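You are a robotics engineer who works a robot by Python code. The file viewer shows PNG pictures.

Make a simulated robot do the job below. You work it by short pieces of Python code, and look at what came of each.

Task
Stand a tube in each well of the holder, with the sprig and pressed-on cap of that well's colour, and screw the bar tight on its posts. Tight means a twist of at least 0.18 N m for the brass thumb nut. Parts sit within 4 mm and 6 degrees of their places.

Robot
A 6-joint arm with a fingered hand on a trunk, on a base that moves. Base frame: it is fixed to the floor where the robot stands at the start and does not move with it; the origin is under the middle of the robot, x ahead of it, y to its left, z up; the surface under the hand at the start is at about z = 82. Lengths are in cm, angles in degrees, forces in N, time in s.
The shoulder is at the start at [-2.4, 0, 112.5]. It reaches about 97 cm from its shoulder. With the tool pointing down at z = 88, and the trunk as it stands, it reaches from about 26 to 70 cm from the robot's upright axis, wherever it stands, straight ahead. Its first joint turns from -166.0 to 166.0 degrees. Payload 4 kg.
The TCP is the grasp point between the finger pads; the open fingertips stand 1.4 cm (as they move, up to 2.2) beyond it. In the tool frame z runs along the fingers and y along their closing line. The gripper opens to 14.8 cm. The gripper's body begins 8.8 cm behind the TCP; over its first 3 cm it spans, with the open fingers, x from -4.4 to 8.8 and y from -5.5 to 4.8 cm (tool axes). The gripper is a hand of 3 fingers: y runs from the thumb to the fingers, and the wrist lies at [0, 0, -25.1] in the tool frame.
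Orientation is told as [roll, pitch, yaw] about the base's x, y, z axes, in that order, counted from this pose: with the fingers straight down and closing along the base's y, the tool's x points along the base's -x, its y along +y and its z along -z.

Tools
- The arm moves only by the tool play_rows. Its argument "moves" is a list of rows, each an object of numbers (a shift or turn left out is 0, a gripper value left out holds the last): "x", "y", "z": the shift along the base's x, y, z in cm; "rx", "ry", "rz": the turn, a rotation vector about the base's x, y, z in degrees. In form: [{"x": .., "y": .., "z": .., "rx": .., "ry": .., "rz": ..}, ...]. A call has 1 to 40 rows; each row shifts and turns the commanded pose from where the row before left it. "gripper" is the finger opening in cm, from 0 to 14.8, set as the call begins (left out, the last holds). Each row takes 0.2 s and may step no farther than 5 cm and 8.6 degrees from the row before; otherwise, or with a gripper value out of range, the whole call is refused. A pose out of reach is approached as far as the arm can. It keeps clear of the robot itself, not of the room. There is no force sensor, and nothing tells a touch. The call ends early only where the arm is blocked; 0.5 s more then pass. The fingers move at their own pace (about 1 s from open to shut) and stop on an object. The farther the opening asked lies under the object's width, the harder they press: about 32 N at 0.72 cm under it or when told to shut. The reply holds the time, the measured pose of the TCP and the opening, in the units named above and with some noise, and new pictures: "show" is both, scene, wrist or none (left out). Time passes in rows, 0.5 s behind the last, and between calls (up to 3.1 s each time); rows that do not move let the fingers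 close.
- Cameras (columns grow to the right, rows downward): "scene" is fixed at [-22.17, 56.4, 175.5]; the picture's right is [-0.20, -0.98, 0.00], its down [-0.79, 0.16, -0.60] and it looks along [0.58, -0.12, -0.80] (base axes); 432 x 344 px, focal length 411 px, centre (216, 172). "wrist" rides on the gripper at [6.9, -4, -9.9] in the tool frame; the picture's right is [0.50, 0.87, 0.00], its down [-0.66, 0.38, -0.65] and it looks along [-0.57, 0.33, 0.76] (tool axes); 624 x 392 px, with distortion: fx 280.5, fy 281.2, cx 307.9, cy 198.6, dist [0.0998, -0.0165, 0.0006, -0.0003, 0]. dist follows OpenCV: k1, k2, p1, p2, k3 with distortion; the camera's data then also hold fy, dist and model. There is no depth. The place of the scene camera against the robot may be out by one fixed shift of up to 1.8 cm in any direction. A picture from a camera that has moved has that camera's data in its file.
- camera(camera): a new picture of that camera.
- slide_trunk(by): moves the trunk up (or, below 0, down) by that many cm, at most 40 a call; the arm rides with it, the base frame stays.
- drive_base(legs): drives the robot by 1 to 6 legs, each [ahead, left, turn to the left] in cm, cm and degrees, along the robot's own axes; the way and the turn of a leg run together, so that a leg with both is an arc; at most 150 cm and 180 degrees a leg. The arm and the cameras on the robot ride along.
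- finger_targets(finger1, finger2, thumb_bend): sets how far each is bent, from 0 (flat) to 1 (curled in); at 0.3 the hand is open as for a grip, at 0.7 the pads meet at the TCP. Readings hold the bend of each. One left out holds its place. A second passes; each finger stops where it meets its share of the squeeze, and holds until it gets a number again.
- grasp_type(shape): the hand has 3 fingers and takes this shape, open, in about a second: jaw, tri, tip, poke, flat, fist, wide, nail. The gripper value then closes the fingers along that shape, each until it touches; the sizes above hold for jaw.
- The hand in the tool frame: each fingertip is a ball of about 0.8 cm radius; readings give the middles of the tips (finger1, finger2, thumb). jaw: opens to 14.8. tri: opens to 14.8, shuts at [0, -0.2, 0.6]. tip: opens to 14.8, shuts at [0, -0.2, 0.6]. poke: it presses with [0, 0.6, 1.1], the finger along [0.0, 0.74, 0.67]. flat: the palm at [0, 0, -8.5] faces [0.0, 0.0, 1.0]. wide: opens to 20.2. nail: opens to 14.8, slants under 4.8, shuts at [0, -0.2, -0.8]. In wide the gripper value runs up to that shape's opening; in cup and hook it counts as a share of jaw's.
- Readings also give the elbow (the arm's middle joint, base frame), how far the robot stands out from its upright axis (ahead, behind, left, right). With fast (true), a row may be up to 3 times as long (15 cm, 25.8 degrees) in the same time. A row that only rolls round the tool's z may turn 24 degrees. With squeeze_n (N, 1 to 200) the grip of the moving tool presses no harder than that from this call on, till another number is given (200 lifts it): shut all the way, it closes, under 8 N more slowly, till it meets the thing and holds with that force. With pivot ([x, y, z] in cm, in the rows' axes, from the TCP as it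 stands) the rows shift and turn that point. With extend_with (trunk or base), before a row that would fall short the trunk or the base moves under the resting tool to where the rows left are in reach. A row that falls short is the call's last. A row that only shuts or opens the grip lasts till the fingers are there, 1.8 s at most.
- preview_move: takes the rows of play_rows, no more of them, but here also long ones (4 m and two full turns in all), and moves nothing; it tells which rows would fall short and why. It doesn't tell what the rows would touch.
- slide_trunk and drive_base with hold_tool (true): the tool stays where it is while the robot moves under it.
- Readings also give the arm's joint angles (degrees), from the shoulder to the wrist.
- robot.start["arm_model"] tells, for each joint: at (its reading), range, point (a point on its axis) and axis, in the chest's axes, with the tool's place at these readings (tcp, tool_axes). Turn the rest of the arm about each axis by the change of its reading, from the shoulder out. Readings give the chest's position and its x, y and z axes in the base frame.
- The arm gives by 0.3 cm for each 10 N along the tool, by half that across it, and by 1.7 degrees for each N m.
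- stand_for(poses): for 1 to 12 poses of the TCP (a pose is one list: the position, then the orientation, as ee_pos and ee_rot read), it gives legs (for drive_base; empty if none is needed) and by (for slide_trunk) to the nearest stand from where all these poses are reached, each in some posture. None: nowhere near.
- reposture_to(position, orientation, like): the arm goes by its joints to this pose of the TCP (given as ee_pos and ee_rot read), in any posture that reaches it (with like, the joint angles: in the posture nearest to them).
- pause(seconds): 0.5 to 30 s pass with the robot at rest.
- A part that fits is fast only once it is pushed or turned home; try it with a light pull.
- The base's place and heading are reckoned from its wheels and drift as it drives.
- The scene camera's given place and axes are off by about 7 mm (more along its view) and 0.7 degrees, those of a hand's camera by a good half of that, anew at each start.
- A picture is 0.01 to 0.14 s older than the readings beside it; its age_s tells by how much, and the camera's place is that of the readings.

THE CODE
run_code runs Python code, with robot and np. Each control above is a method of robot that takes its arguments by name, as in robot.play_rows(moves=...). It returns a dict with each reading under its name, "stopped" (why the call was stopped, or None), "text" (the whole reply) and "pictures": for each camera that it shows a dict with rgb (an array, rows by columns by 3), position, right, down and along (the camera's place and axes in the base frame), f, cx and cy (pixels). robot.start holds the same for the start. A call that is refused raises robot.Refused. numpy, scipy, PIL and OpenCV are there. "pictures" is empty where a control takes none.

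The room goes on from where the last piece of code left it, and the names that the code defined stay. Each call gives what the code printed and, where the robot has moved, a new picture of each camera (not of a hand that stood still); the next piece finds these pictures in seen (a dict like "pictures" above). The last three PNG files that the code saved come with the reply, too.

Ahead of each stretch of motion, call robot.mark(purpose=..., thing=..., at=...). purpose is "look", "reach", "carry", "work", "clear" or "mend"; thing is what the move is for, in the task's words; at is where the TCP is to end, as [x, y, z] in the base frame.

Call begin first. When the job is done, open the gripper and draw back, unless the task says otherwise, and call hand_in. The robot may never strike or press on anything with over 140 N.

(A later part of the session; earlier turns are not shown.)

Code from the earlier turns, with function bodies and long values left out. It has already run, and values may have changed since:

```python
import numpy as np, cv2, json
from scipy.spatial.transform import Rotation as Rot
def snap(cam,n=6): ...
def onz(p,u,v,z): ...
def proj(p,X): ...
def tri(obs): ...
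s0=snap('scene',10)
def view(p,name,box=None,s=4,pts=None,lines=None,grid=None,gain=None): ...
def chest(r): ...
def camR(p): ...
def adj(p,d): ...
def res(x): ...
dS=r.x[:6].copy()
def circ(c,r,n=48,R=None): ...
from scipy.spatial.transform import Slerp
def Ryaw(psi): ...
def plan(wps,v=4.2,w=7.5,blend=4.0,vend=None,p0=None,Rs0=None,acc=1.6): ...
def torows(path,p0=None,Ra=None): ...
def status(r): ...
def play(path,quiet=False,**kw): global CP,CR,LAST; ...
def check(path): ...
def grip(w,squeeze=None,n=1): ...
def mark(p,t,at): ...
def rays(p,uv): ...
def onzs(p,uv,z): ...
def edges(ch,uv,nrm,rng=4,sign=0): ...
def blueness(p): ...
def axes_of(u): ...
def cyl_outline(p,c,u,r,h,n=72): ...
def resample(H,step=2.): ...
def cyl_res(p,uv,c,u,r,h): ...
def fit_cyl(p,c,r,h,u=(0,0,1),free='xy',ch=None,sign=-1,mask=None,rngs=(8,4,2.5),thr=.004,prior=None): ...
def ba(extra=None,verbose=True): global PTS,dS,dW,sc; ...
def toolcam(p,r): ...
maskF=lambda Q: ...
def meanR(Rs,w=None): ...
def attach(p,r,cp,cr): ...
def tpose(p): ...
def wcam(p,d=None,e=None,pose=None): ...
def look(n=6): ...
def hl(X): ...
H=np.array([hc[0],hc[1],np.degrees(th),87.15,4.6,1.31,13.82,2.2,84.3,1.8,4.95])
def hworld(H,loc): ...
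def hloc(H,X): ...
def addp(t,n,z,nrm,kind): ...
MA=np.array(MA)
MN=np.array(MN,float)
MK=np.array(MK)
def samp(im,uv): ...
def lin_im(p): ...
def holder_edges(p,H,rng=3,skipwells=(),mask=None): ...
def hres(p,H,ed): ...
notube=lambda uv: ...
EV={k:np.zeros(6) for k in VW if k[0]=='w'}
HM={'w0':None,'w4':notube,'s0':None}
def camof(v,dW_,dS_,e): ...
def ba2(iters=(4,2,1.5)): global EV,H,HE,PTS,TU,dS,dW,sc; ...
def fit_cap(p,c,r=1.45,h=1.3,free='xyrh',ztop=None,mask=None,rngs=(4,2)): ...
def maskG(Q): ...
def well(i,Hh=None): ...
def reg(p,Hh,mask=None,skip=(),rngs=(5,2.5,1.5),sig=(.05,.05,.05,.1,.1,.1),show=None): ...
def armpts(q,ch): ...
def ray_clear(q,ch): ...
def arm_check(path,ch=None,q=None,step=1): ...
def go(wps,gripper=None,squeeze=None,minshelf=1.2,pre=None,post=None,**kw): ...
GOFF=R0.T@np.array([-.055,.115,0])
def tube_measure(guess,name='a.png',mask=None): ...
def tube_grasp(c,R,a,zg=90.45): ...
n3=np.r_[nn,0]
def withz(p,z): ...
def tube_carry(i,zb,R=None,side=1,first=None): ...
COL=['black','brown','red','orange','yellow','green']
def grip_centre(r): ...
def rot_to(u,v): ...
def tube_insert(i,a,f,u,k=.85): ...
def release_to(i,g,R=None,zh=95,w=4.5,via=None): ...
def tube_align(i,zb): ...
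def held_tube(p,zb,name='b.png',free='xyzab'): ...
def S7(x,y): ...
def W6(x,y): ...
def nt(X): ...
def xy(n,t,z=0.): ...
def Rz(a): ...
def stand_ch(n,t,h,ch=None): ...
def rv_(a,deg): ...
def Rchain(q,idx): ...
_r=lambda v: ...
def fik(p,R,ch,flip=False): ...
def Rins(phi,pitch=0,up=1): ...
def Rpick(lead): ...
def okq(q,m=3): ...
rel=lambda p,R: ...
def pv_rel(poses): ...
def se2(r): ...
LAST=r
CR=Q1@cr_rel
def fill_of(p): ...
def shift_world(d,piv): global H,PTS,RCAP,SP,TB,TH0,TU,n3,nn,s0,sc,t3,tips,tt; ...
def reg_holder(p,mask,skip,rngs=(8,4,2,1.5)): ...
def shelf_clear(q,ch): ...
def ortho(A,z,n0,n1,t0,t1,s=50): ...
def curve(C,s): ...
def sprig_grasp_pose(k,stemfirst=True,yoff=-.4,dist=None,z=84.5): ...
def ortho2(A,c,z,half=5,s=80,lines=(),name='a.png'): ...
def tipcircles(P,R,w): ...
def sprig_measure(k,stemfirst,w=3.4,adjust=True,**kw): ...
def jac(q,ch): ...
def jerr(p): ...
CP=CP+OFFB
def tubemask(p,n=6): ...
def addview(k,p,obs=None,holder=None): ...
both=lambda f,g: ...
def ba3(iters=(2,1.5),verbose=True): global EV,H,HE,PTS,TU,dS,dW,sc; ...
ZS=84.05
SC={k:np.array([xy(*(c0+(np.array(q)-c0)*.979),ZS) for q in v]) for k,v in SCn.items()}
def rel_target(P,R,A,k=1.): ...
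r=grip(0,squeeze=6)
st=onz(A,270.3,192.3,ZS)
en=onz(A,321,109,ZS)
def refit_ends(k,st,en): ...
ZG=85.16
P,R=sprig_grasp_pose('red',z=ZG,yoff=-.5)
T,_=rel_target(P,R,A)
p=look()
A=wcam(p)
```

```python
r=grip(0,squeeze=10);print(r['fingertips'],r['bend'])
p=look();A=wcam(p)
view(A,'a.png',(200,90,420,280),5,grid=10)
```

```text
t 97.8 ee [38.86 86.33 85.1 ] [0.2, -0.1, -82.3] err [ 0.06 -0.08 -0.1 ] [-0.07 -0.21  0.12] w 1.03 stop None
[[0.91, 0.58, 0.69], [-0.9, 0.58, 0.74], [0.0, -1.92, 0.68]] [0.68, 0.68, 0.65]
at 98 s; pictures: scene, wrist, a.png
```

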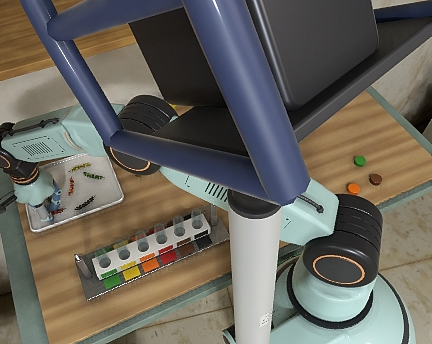

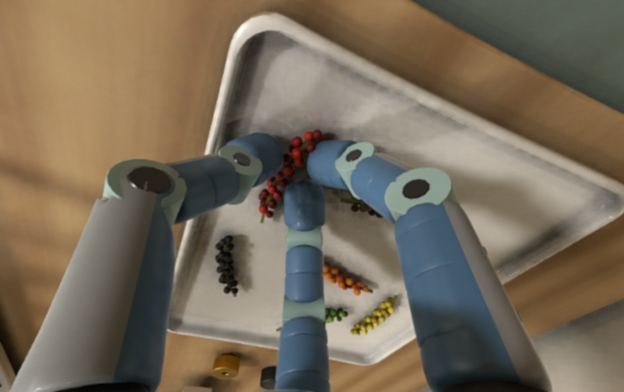

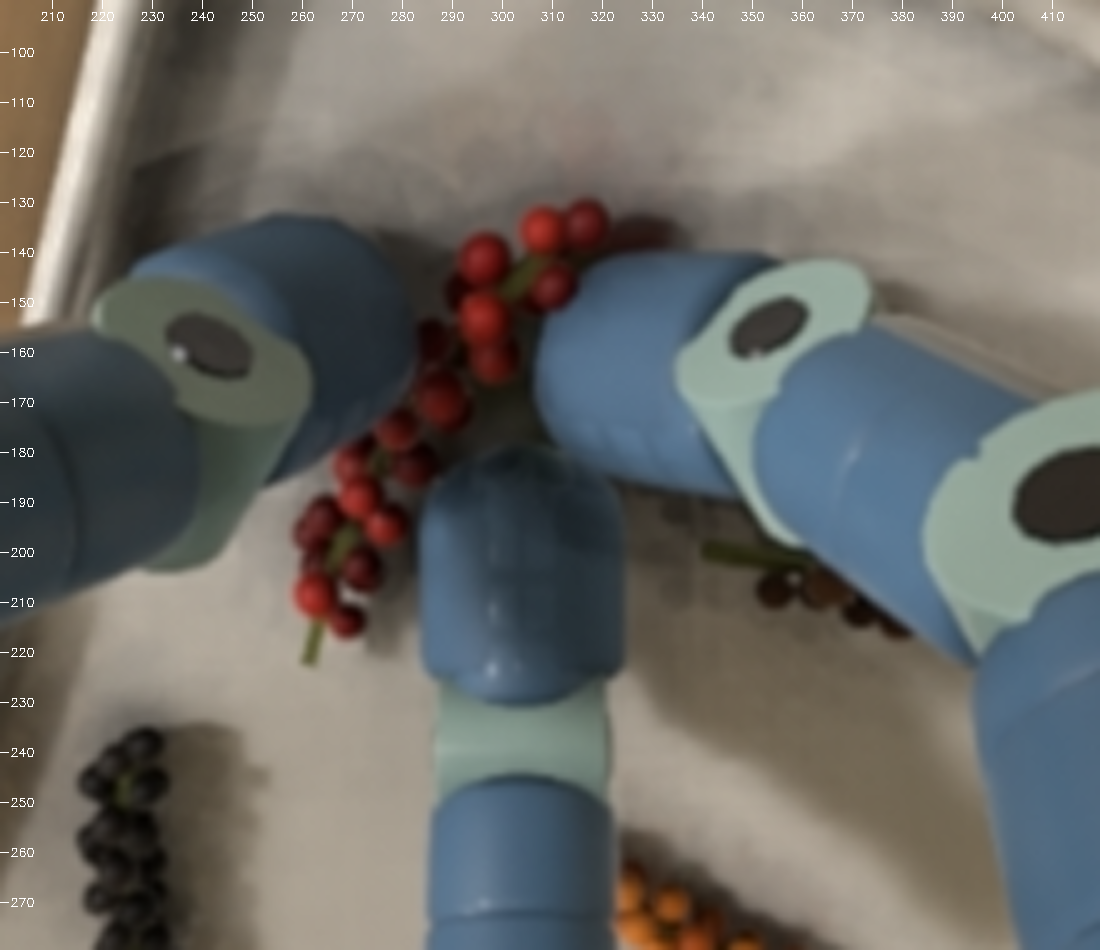

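```python
mark('carry','red sprig into its tube',withz(well(2),95.3))
p_closed=p;c=CP.copy()
play([(c+[0,0,z],CR) for z in(.1,.3,.7,1.4,2.2,2.8)])
p=look();A=wcam(p);print(LAST['fingertips'])
view(A,'a.png',(200,90,420,280),5,grid=10)
```

```text
t 99.4 ee [38.73 86.48 87.94] [0.2, -0.1, -82.3] err [-0.07  0.07 -0.06] [-0.07 -0.21  0.12] w 0.87 stop None
[[0.65, 0.34, 0.6], [-0.62, 0.5, 0.55], [-0.01, -1.6, 0.59]]
at 99 s; pictures: scene, wrist, a.png
```

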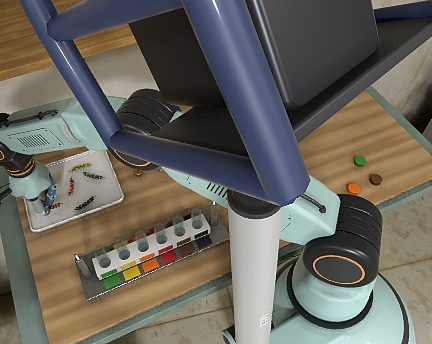

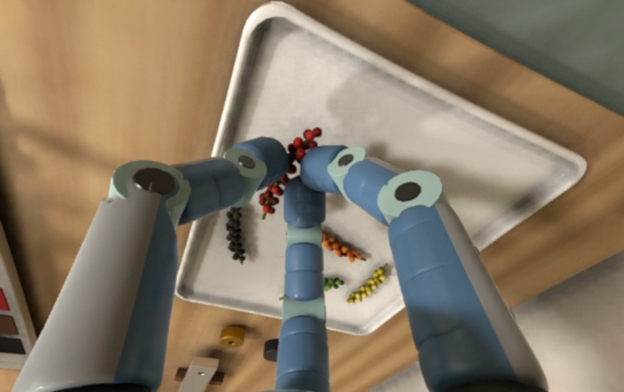

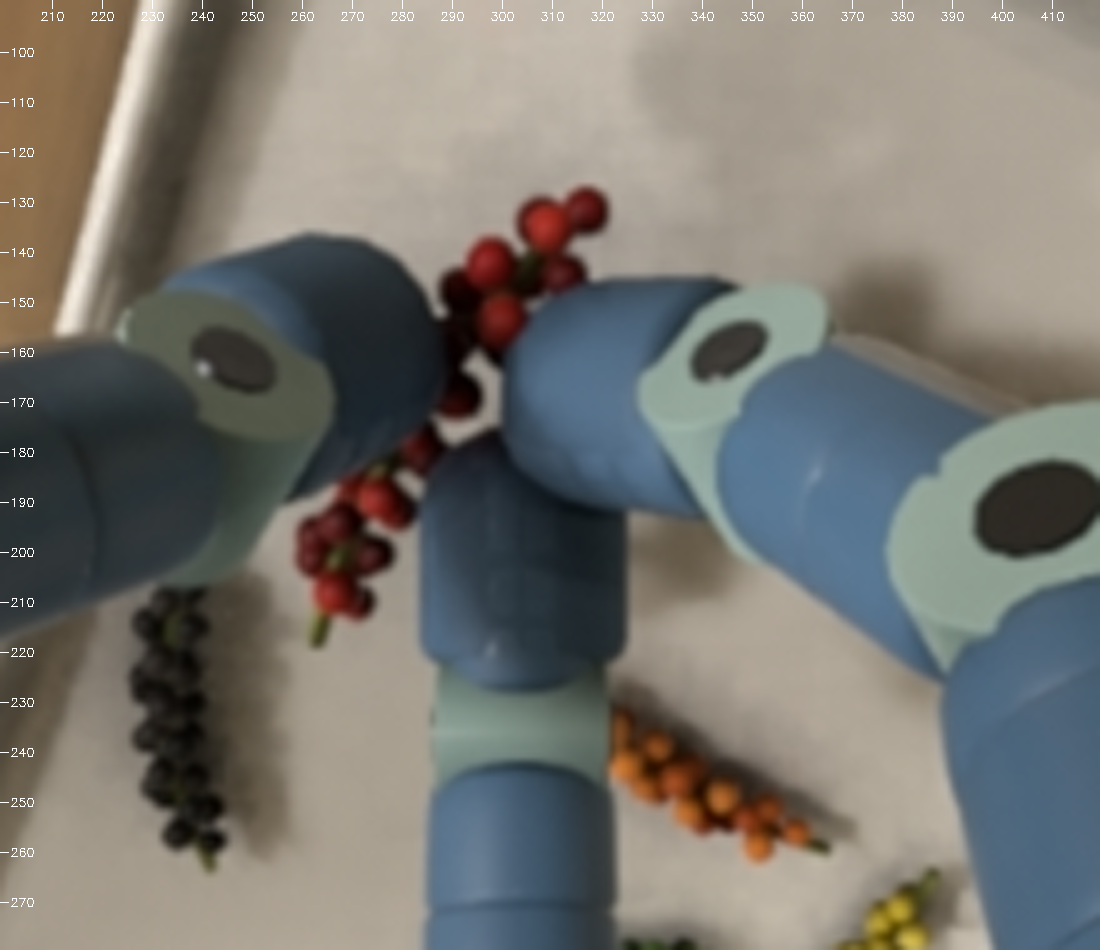

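```python
FD=np.array([(.866,.5),(-.866,.5),(0,-1.)])
def hand_spheres(rs):
    P=[];Rr=[]
    for d,r,th in zip(FD,rs,(0,0,.12)):
        J=[(r,.6,.85),(2.2+.72*r,-.66,.92+th),(4.15+.42*r,-4.05,1.12+th),(3.7,-9.3,1.3+th)]
        for a,b in zip(J[:-1],J[1:]):
            for u in np.linspace(0,1,6):
                q=np.array(a)*(1-u)+np.array(b)*u;P.append([*(d*q[0]),q[1]]);Rr.append(q[2])
    for an in np.arange(0,360,30):
        for z in(-10,-12.5):P.append([3.6*np.cos(np.radians(an)),3.6*np.sin(np.radians(an)),z]);Rr.append(1.5)
    P+=[[0,0,-10],[7,-4,-10.7],[5.5,-3.2,-12],[0,0,-16],[0,0,-20],[0,0,-25]];Rr+=[1.5,2.0,1.8,4,4,5]
    return np.array(P),np.array(Rr)
TOP={i:92.68 for i in range(6)};TRAD={i:1.3 for i in range(6)};POSTT=16.0;SHZ=93.1
def post(s):return hworld(H,np.array([s*POSTT,0,95.4]))[0]
def obstacles():
    O={COL[i]:(well(i)[:2],TRAD[i],TOP[i]) for i in range(6)}
    for s,nm_ in((-1,'R'),(1,'L')):O['post'+nm_]=(post(s)[:2],.8,SHZ);O['stud'+nm_]=(post(s)[:2],.3,95.4)
    return O
def hand_clear(path,rs,extra=None,sub=3):
    P,Rr=hand_spheres(rs)
    if extra is not None:P=np.r_[P,np.array(extra)[:,:3]];Rr=np.r_[Rr,np.array(extra)[:,3]]
    full=[]
    for (a,A_),(b,B_) in zip([path[0]]+path[:-1],path):
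        sl=Slerp([0,1],Rot.from_matrix([A_,B_]))
        full+=[(a+(b-a)*u,sl(u).as_matrix()) for u in np.linspace(0,1,sub+1)[1:]]
    X=np.array([p+P@R.T for p,R in full]);out={}
    for k,(c,r,z) in obstacles().items():
        dh=np.linalg.norm(X[...,:2]-c,axis=2)-r;dz=X[...,2]-z
        out[k]=(np.where((dh>0)&(dz>0),np.hypot(dh,dz),np.maximum(dh,dz))-Rr).min()
    L=hloc(H,X.reshape(-1,3)).reshape(X.shape)
    out['block']=(np.sqrt(np.maximum(np.abs(L[...,0])-14,0)**2+np.maximum(np.abs(L[...,1])-2.3,0)**2+np.maximum(L[...,2]-H[3],0)**2)-Rr).min()
    out['low z']=(X[...,2]-Rr).min()
    return {k:round(float(v),2) for k,v in out.items() if v<2 or k=='low z'}
def tool_cam(p):return wcam(p,pose=(np.zeros(3),np.eye(3)))
def rs_now():return np.linalg.norm(np.array(LAST['fingertips'])[:,:2],axis=1)
At=tool_cam(p);lead=onz(At,263,218.5,1.0);topend=onz(At,317,131,1.0);midp=onz(At,277,183,1.0);print(lead,midp,topend)
def sprig_carry_plan(i,lead,phi,roll=0,lift=None,above=.9):
    Ri=Rins(phi)@Rot.from_euler('z',roll,degrees=True).as_matrix()
    Ph=withz(well(i),TOP[i]+above)-Ri@lead
    s=nt(CP);back=Ph-4*Ri[:,2]+[0,0,1.8]
    sl=Slerp([0,1],Rot.from_matrix([CR,Ri]))
    m=xy(min(s[0]-3,54),s[1]+(nt(back)[1]-s[1])*.15,94)
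    wps=(lift or [])+[(m,sl(.18).as_matrix()),(back,sl(.93).as_matrix()),(Ph,Ri)]
    return wps,[2]*(len(wps)-3)+[5,2.5]
wps,bl=sprig_carry_plan(2,lead,150);path=plan(wps,blend=bl)
print(len(path),arm_check(path),check(path));print(hand_clear(path,rs_now(),[[*lead,.4]]))
end=[(wps[-1][0]-[0,0,3.3],wps[-1][1])];print('inserted',hand_clear(end,rs_now()),hand_clear(end,[2,2,2.3]))
```

```text
[-3.66 -0.35  1.  ] [-1.11 -0.73  1.  ] [ 2.2  -0.45  1.  ]
17 {'ok': True, 'shelf': np.float64(2.0310244282476146), 'qmin': array([-41.84,  36.22,   0.  ,  57.82,  -4.11,  52.34, -73.51]), 'qmax': array([ -7.5 ,  55.73,   0.  ,  97.69,  49.23, 104.85,  52.01]), 'qend': array([-10.6 ,  52.82,   0.  ,  97.69,  45.38, 104.85, -73.51]), 'dq': np.float64(12.899360614679726)} every row is in reach
{'red': 0.5, 'low z': 87.07}
inserted {'black': 1.33, 'brown': 0.11, 'red': -0.72, 'low z': 88.84} {'black': 1.08, 'brown': 0.11, 'red': -0.75, 'orange': 1.63, 'low z': 88.5}
at 99 s; pictures: scene, wrist
```

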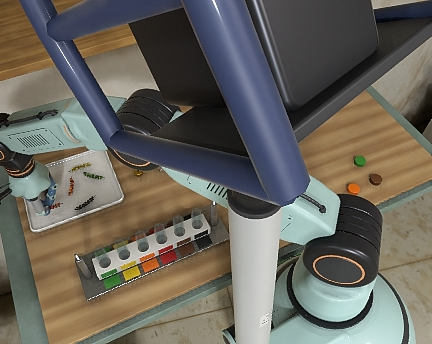

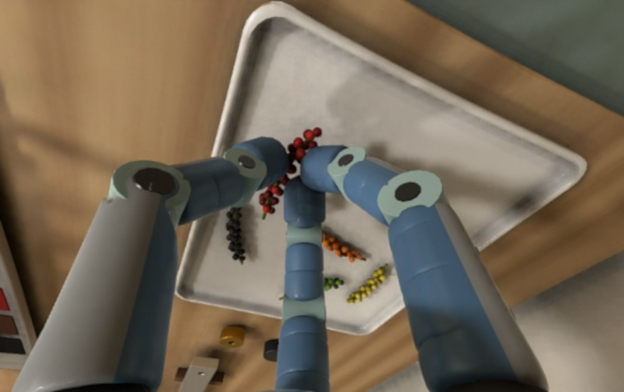

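```python
lead=onz(At,263,218.5,1.35);print(lead)
wps,bl=sprig_carry_plan(2,lead,150)
go(wps,blend=bl,vend=.8)
p=look();A=reg(p,H,tubemask(p),(),show='c.png');s_=snap('scene',8);sA=adj(dict(s0,rgb=s_['rgb']),dS);print(LAST['fingertips'])
lw=A['tP']+A['tR']@lead;print('lead-top',nt(lw)-nt(withz(well(2),TOP[2])))
view(A,'a.png',(180,110,380,330),6,pts=proj(A,[lw]),lines=[proj(A,circ(withz(well(2),TOP[2]),r_)) for r_ in(1.27,)],grid=10)
view(sA,'b.png',(130,170,210,260),12,pts=proj(sA,[lw]),lines=[proj(sA,circ(withz(well(2),TOP[2]),1.27))],grid=10)
```

```text
[-4.   -0.24  1.35]
t 103.4 ee [25.27 59.28 97.45] [142.5, 89.9, 126.3] err [ 0.07  0.11 -0.13] [ 0.08  0.06 -0.07] w 0.87 stop None
reg [ 0.23 -0.   -0.18 -0.04 -0.   -0.03] 64 res 0.11
[[0.64, 0.42, 0.5], [-0.64, 0.44, 0.64], [-0.01, -1.6, 0.59]]
lead-top [ 0.32 -0.03  0.67]
at 103 s; pictures: scene, wrist, c.png, a.png, b.png
```

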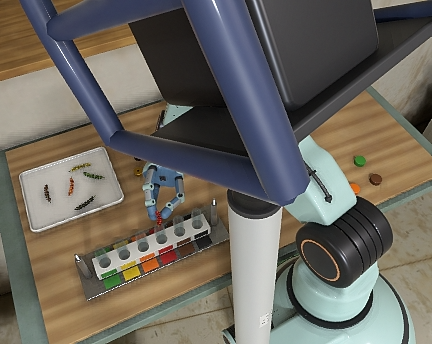

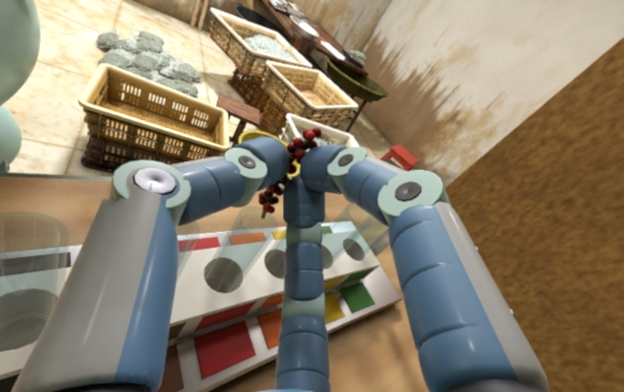

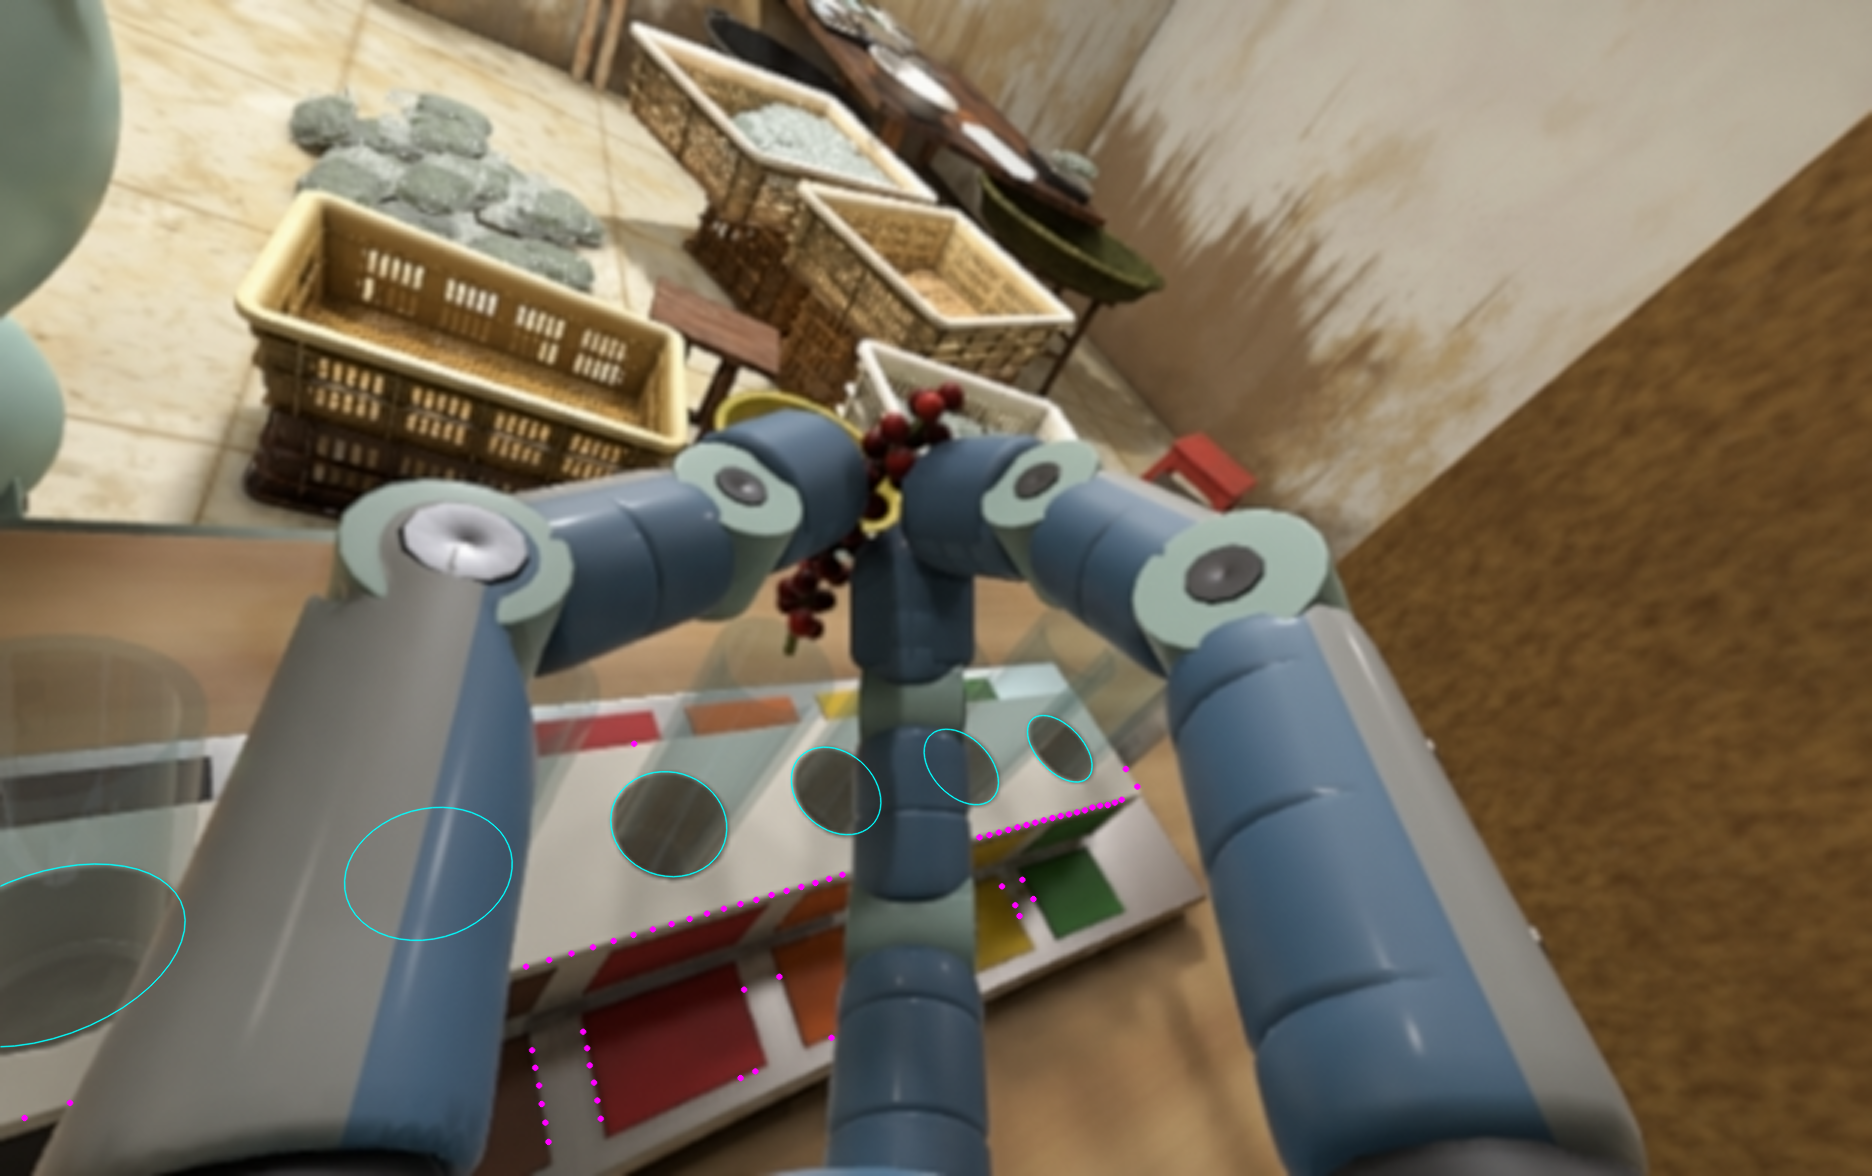

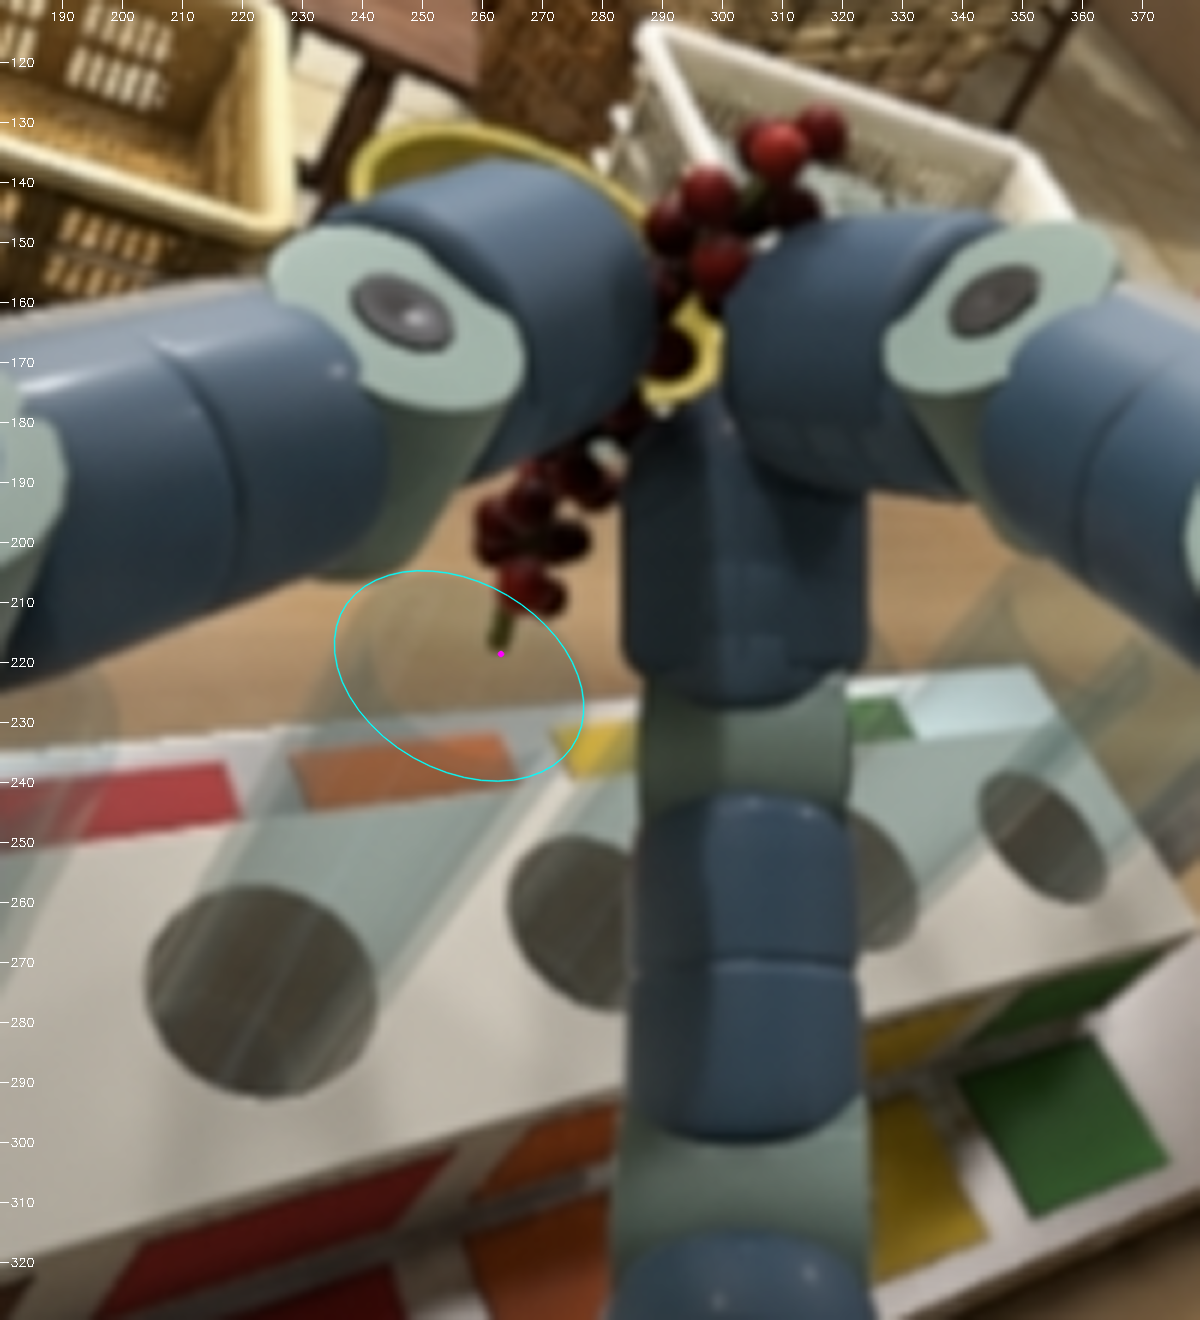

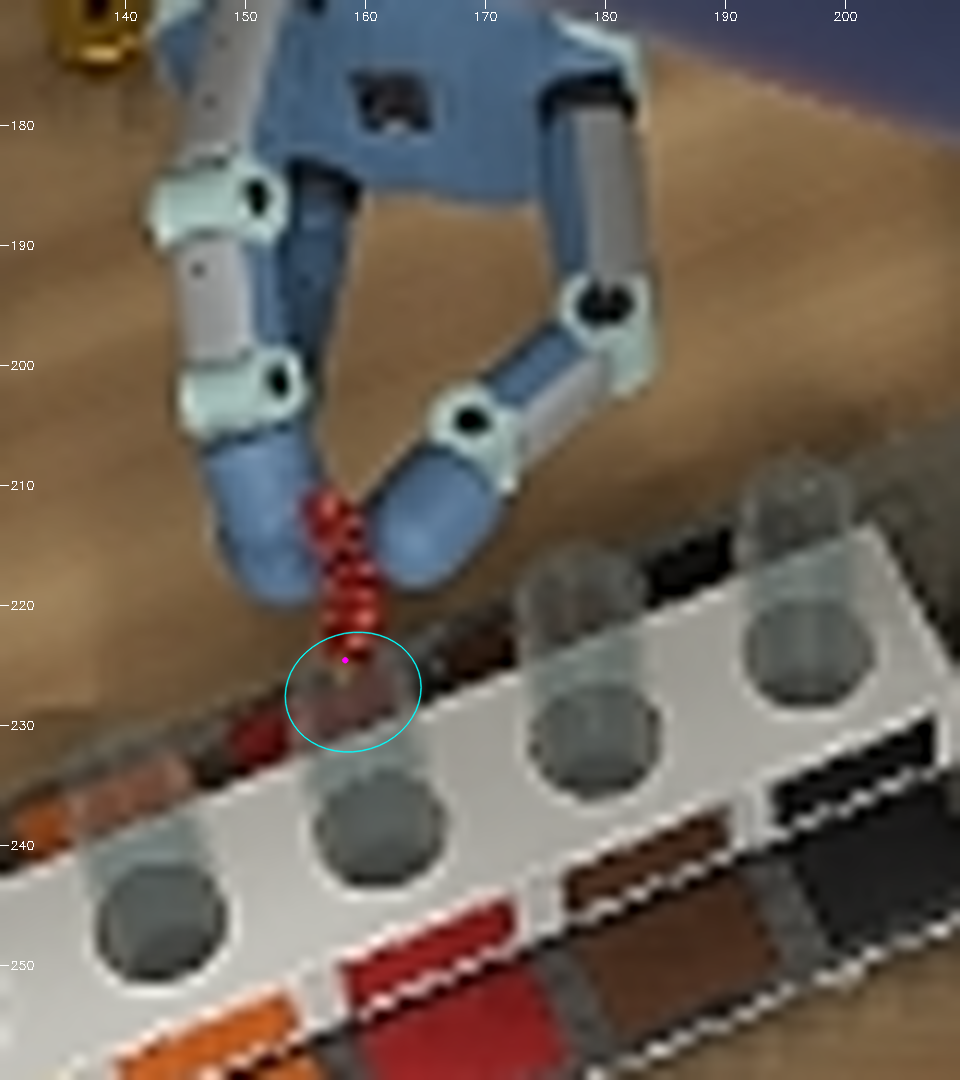

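```python
w_rh=p
def holder_edges(p,H,rng=3,skipwells=(),mask=None):
    loc=MA@H;X=hworld(H,loc);dep=(X-p['position'])@p['along'];lat=np.hypot((X-p['position'])@p['right'],(X-p['position'])@p['down'])
    uv=proj(p,X);T=np.c_[-MN[:,1],MN[:,0],MN[:,2]]
    tv=proj(p,hworld(H,loc+.02*T))-uv;nv=proj(p,hworld(H,loc+.02*MN))-uv
    N=np.c_[tv[:,1],-tv[:,0]];N/=np.linalg.norm(N,axis=1)[:,None];N*=np.sign((N*nv).sum(1))[:,None]
    Hh,Ww=p['rgb'].shape[:2];ok=(dep>2)&(lat<1.5*dep)&(uv[:,0]>4)&(uv[:,0]<Ww-5)&(uv[:,1]>4)&(uv[:,1]<Hh-5)
    for i in skipwells: ok&=MK!=10+i
    cl=hloc(H,p['position'])[0];f=(H[3]-H[8]+.25)/(cl[2]-H[8]);hit=loc+(cl-loc)*f
    ok&=~((MK>=20)&(np.abs(hit[:,0])<H[6]+.3)&(hit[:,1]*np.sign(loc[:,1])<H[7]+.3))
    if mask is not None: ok&=mask(uv)
    idx=np.where(ok)[0]
    if len(idx)==0:return idx,np.zeros((0,2)),np.zeros((0,2))
    im=lin_im(p);E,st=edges(im,uv[idx],N[idx],rng);d=2.5 if Ww>500 else 1.3
    ci=samp(im,E-d*N[idx]);co=samp(im,E+d*N[idx]);k=MK[idx]
    sat=lambda c:(c.max(1)-c.min(1))/(c.max(1)+1);blue=lambda c:(c[:,2]>c[:,0]+10)|((c[:,1]>c[:,0]+16)&(sat(c)<.35))
    white=lambda c:(c.mean(1)>115)&(sat(c)<.25)&~blue(c)
    g=np.where(k==1,white(ci)&(co.mean(1)<.8*ci.mean(1))&~blue(co),np.where(k<20,white(co)&(ci.mean(1)<.86*co.mean(1))&(sat(ci)<.3)&(ci[:,2]<ci[:,0]+5),
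        (sat(co)<.33)&~blue(co)&np.where(k==20,ci.mean(1)<.7*co.mean(1),(sat(ci)>.42)&(ci[:,2]<ci[:,1]+12)&(ci[:,2]<ci.max(1)*.7))))
    g&=st>3
    return idx[g],E[g],N[idx][g]
A=reg(p,H,None,(),sig=(.2,.2,.2,.1,.1,.1),show='c.png')
addview('wrh',p);HM['wrh']=None;EV['wrh']=np.r_[A['tP']-p['tp'][0],0,0,0]
ba3((2.5,1.5));sA=adj(dict(s0,rgb=s_['rgb']),dS);A=wcam(p,None,EV['wrh'])
X,r=tri([(A,263,218),(sA,158,226.3)]);print();print('stem',nt(X)-nt(withz(well(2),TOP[2])),r,A['tR'].T@(X-A['tP']))
X2,r=tri([(A,316.5,131.5),(sA,157,211.3)]);print('top',nt(X2)-nt(withz(well(2),TOP[2])),r,A['tR'].T@(X2-A['tP']),np.linalg.norm(X-X2))
```

```text
reg [ 0.22 -0.01 -0.23 -0.07  0.36 -0.12] 282 res 0.3
cost 263.56722189041113 dW [ 0.31  0.26 -0.03  0.4  -0.03  0.27] +- [0.04 0.04 0.05 0.06 0.05 0.06] G [-0.   -0.01  0.04]
[ 23.27  61.52 103.89  87.15   4.61   1.31  14.03   2.25  84.46   1.82   4.89] tube [24.15 19.82 83.22  1.26  8.37]
w0 [-0.04 -0.    0.03  0.13 -0.05 -0.07] | w1 [-0.02  0.02  0.02  0.06  0.03  0.03] | w2 [ 0.03  0.   -0.    0.07 -0.06 -0.05] | w4 [-0.03 -0.04 -0.07 -0.02 -0.01 -0.07] | wv0 [ 0.03 -0.04 -0.01  0.   -0.01 -0.04] | wv1 [-0.04 -0.02 -0.02  0.    0.02 -0.06] | wv3 [0.   0.05 0.02 0.01 0.01 0.02] | wv4 [ 0.02 -0.   -0.01 -0.02  0.04  0.07] | wv5 [ 0.05 -0.    0.03 -0.    0.    0.05] | wv6 [ 0.    0.01  0.03 -0.06  0.07  0.04] | wv7 [ 0.02 -0.    0.08 -0.03 -0.02  0.03] | wv8 [-0.04  0.02  0.01 -0.1   0.01  0.05] | wB [ 0.02 -0.   -0.04 -0.01  0.01 -0.02] | wyh [ 0.02 -0.02 -0.02 -0.09 -0.05  0.08] | wyf [ 0.03  0.01 -0.04 -0.06  0.03  0.03] | wgh [-0.03  0.08  0.1   0.02  0.05  0.02] | wt6 [-0.03 -0.01 -0.03  0.01  0.04 -0.02] | wt6g [ 0.01 -0.13 -0.03 -0.    0.02 -0.03] | wred [-0.05  0.02 -0.01 -0.   -0.01 -0.02] | wrh [ 0.01  0.01 -0.   -0.05  0.14 -0.12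] | 
barhole [59.18 42.84 85.39] | barhole2 [59.3  10.84 85.37] | bcap [30.83 -7.68 84.33] | bs [60.94 73.71 84.22] | gcap [37.77 -7.57 84.33] | gs [62.78 58.81 84.21] | kcap [66.49 47.68 84.32] | nut1 [60.72 49.9  84.7 ] | nut2 [51.59 22.06 84.7 ] | ocap [30.84 -0.21 84.33] | rcap [ 69.23 -12.97  84.32] | rs [59.01 70.59 84.26] | ycap [81.11 31.64 84.33] | 
stem [0.07 0.15 0.62] [array([0.1, 0. ]), array([0., 0.])] [-4.24 -0.18  1.43]
top [ 0.18 -0.23  6.83] [array([-2.3, -0.7]), array([-0.5, -0.2])] [ 1.98 -0.46  1.17] 6.227593663651318
at 103 s; pictures: c.png
```

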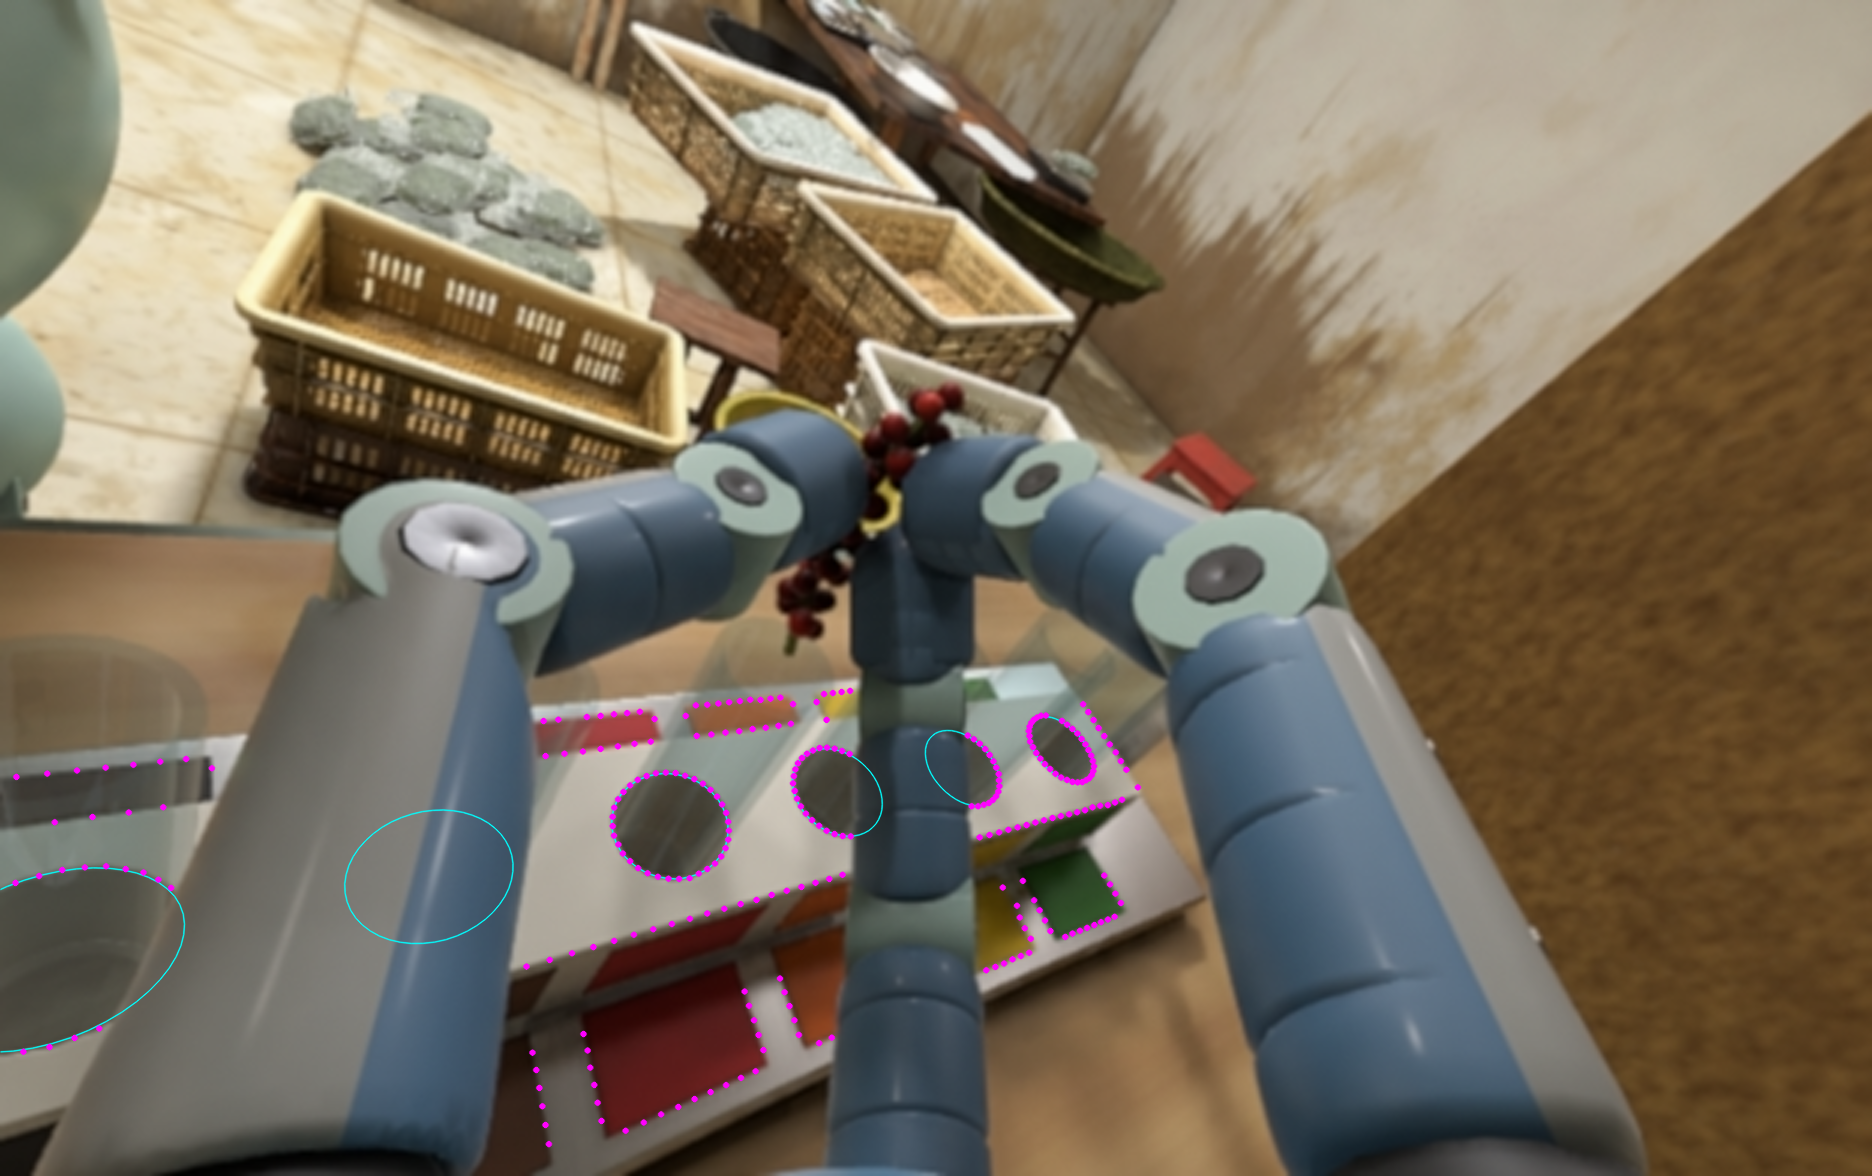

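```python
ZT=83.12;ZS=84.22;TOP={i:92.85 for i in range(6)}
for k in SC:SC[k][:,2]=ZS
def sprig_drop(i,A,X,dxy=None,clear=.15):
    d=withz(well(i),0)-withz(X,0) if dxy is None else dxy
    for depth in np.arange(1.9,.4,-.1):
        dz=TOP[i]-depth-X[2];end=[(A['tP']+d+[0,0,dz],A['tR'])];c=hand_clear(end,rs_now());c2=hand_clear(end,[1.9,1.9,2.2])
        if min(c[COL[i]],c2[COL[i]])>=clear:break
    print('depth',round(depth,2),c,c2)
    go([(CP+d+[0,0,max(dz,TOP[i]+.3-X[2])*.6],None),(CP+d+[0,0,dz],None)],v=.8,acc=.4,blend=.3)
    p=look();view(p,'a.png',(180,110,380,330),4)
    mark('clear','%s sprig in its tube'%COL[i],CP+[0,0,2]);grip(2.6)
    p=look();view(p,'b.png',(150,110,400,330),5)
sprig_drop(2,A,X,dxy=np.zeros(3))
```

```text
depth 1.3 {'brown': 1.8, 'red': 0.5, 'low z': 90.64} {'brown': 1.8, 'red': 0.19, 'low z': 90.36}
t 104.5 ee [25.13 59.08 95.96] [92.6, 89.9, 76.3] err [-0.07 -0.09  0.12] [ 0.1  -0.02 -0.17] w 0.87 stop None
t 105.5 ee [25.13 59.09 95.97] [10.8, 90.0, -5.4] err [-0.07 -0.08  0.13] [ 0.   -0.   -0.07] w 2.48 stop None
at 106 s; pictures: scene, wrist, a.png, b.png
```

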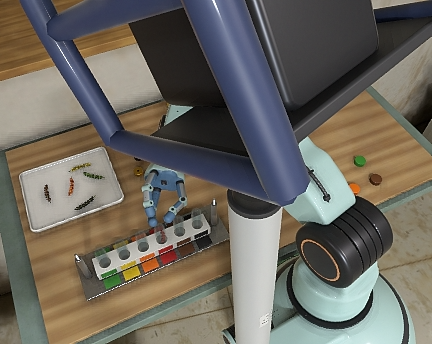

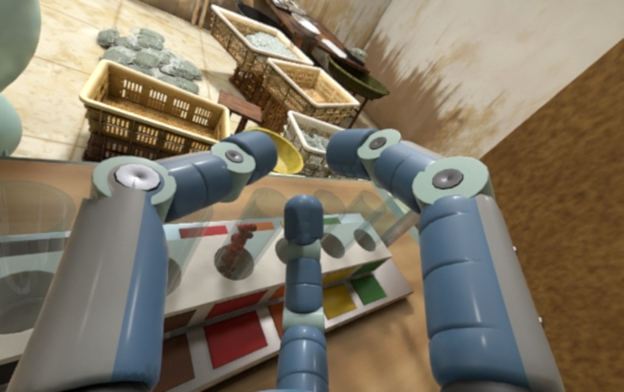

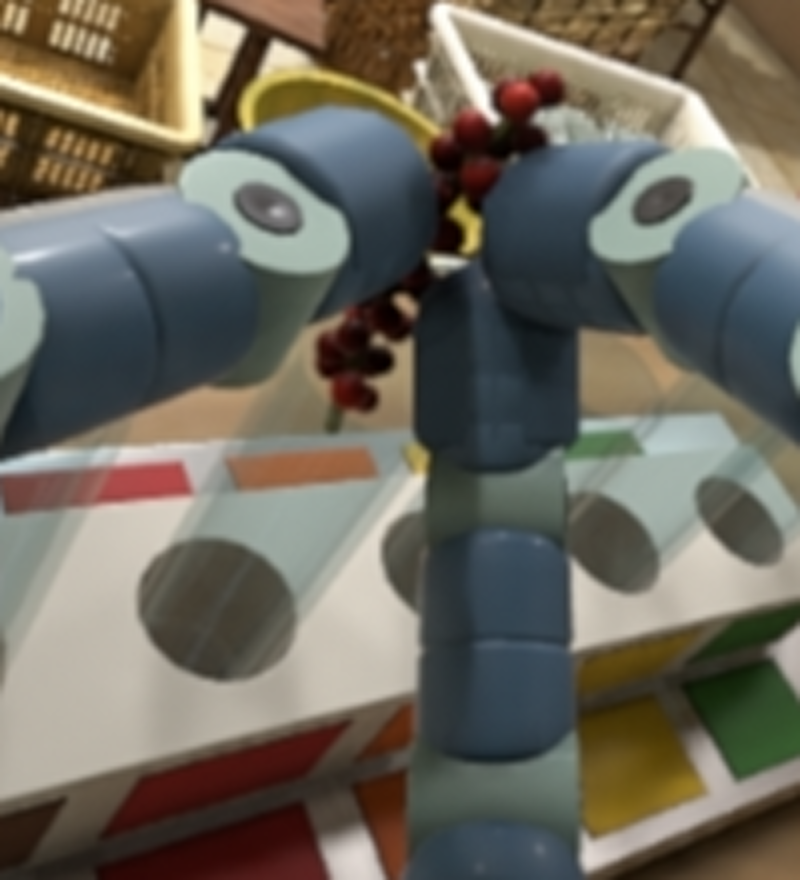

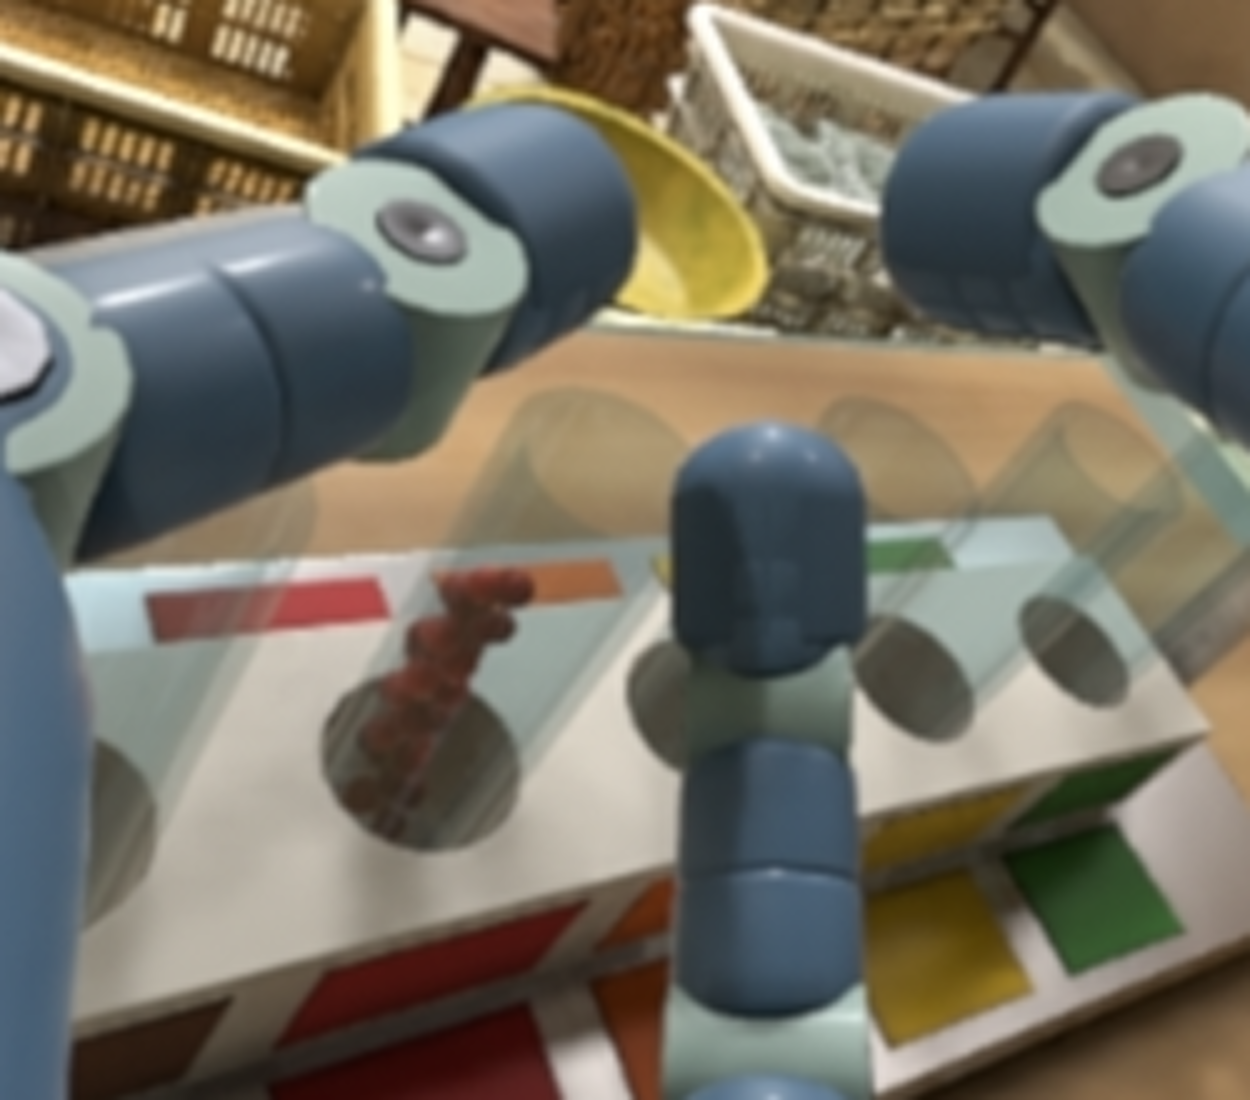

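```python
ZG=85.2
def to_sprig(k,stemfirst,w=3.4,zh=89.3,yoff=-.5,**kw):
    P,R=sprig_grasp_pose(k,stemfirst,z=ZG,yoff=yoff,**kw);ch=chest(LAST)
    while True:
        q=fik(withz(P,zh),R,ch)
        if q is not None and q[3]>15 and shelf_clear(q,ch)>1.5:break
        zh-=.25
    s=nt(P);sl=Slerp([0,1],Rot.from_matrix([CR,R]));back=CP-4*CR[:,2]+[0,0,2.8];sb=nt(back)
    for mn,mz,fr in((54,94,.82),(53,93,.85),(52,92,.85),(51,91,.88),(50,90,.9),(49,90,.9)):
        m=xy(min(s[0]-4,mn),s[1]+(sb[1]-s[1])*.15,mz)
        wps=[(back,sl(.05).as_matrix()),(m,sl(fr).as_matrix()),(withz(P,zh),R)];path=plan(wps,blend=[2.5,5],vend=.8);c=arm_check(path)
        if c['ok'] and c['shelf']>1.3:break
    print('hover z',zh,len(path),c,hand_clear(path,[w/2+.8]*3))
    hc=hand_clear(path[1:],[w/2+.8]*3);assert min(hc.values())>.15,hc
    mark('reach',k+' sprig',P);go(wps,blend=[2.5,5],vend=.8,gripper=w)
    p,A=sprig_measure(k,stemfirst,w,z=ZG,yoff=yoff,**kw);return p,A
p,A=to_sprig('brown',False)
```

```text
hover z 89.3 19 {'ok': True, 'shelf': np.float64(1.5782228802723193), 'qmin': array([-40.36,  44.16,   0.  ,  35.28,  -5.04,  61.5 , -73.5 ]), 'qmax': array([ -8.71,  65.74,   0.  ,  95.51,  44.24, 106.4 , -46.91]), 'qend': array([-39.39,  65.74,   0.  ,  35.28,  -5.04,  73.15, -47.91]), 'dq': np.float64(8.544645774844987)} {'red': 0.76, 'low z': 87.85}
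t 109.7 ee [43.68 87.37 89.34] [0.0, 0.1, 15.5] err [-0.05 -0.    0.04] [-0.03  0.1   0.13] w 3.27 stop None
lateral [0.06 0.06] width 0.9300000000000008 rows 25 0.17 0.65
at 110 s; pictures: scene, wrist, a.png
```

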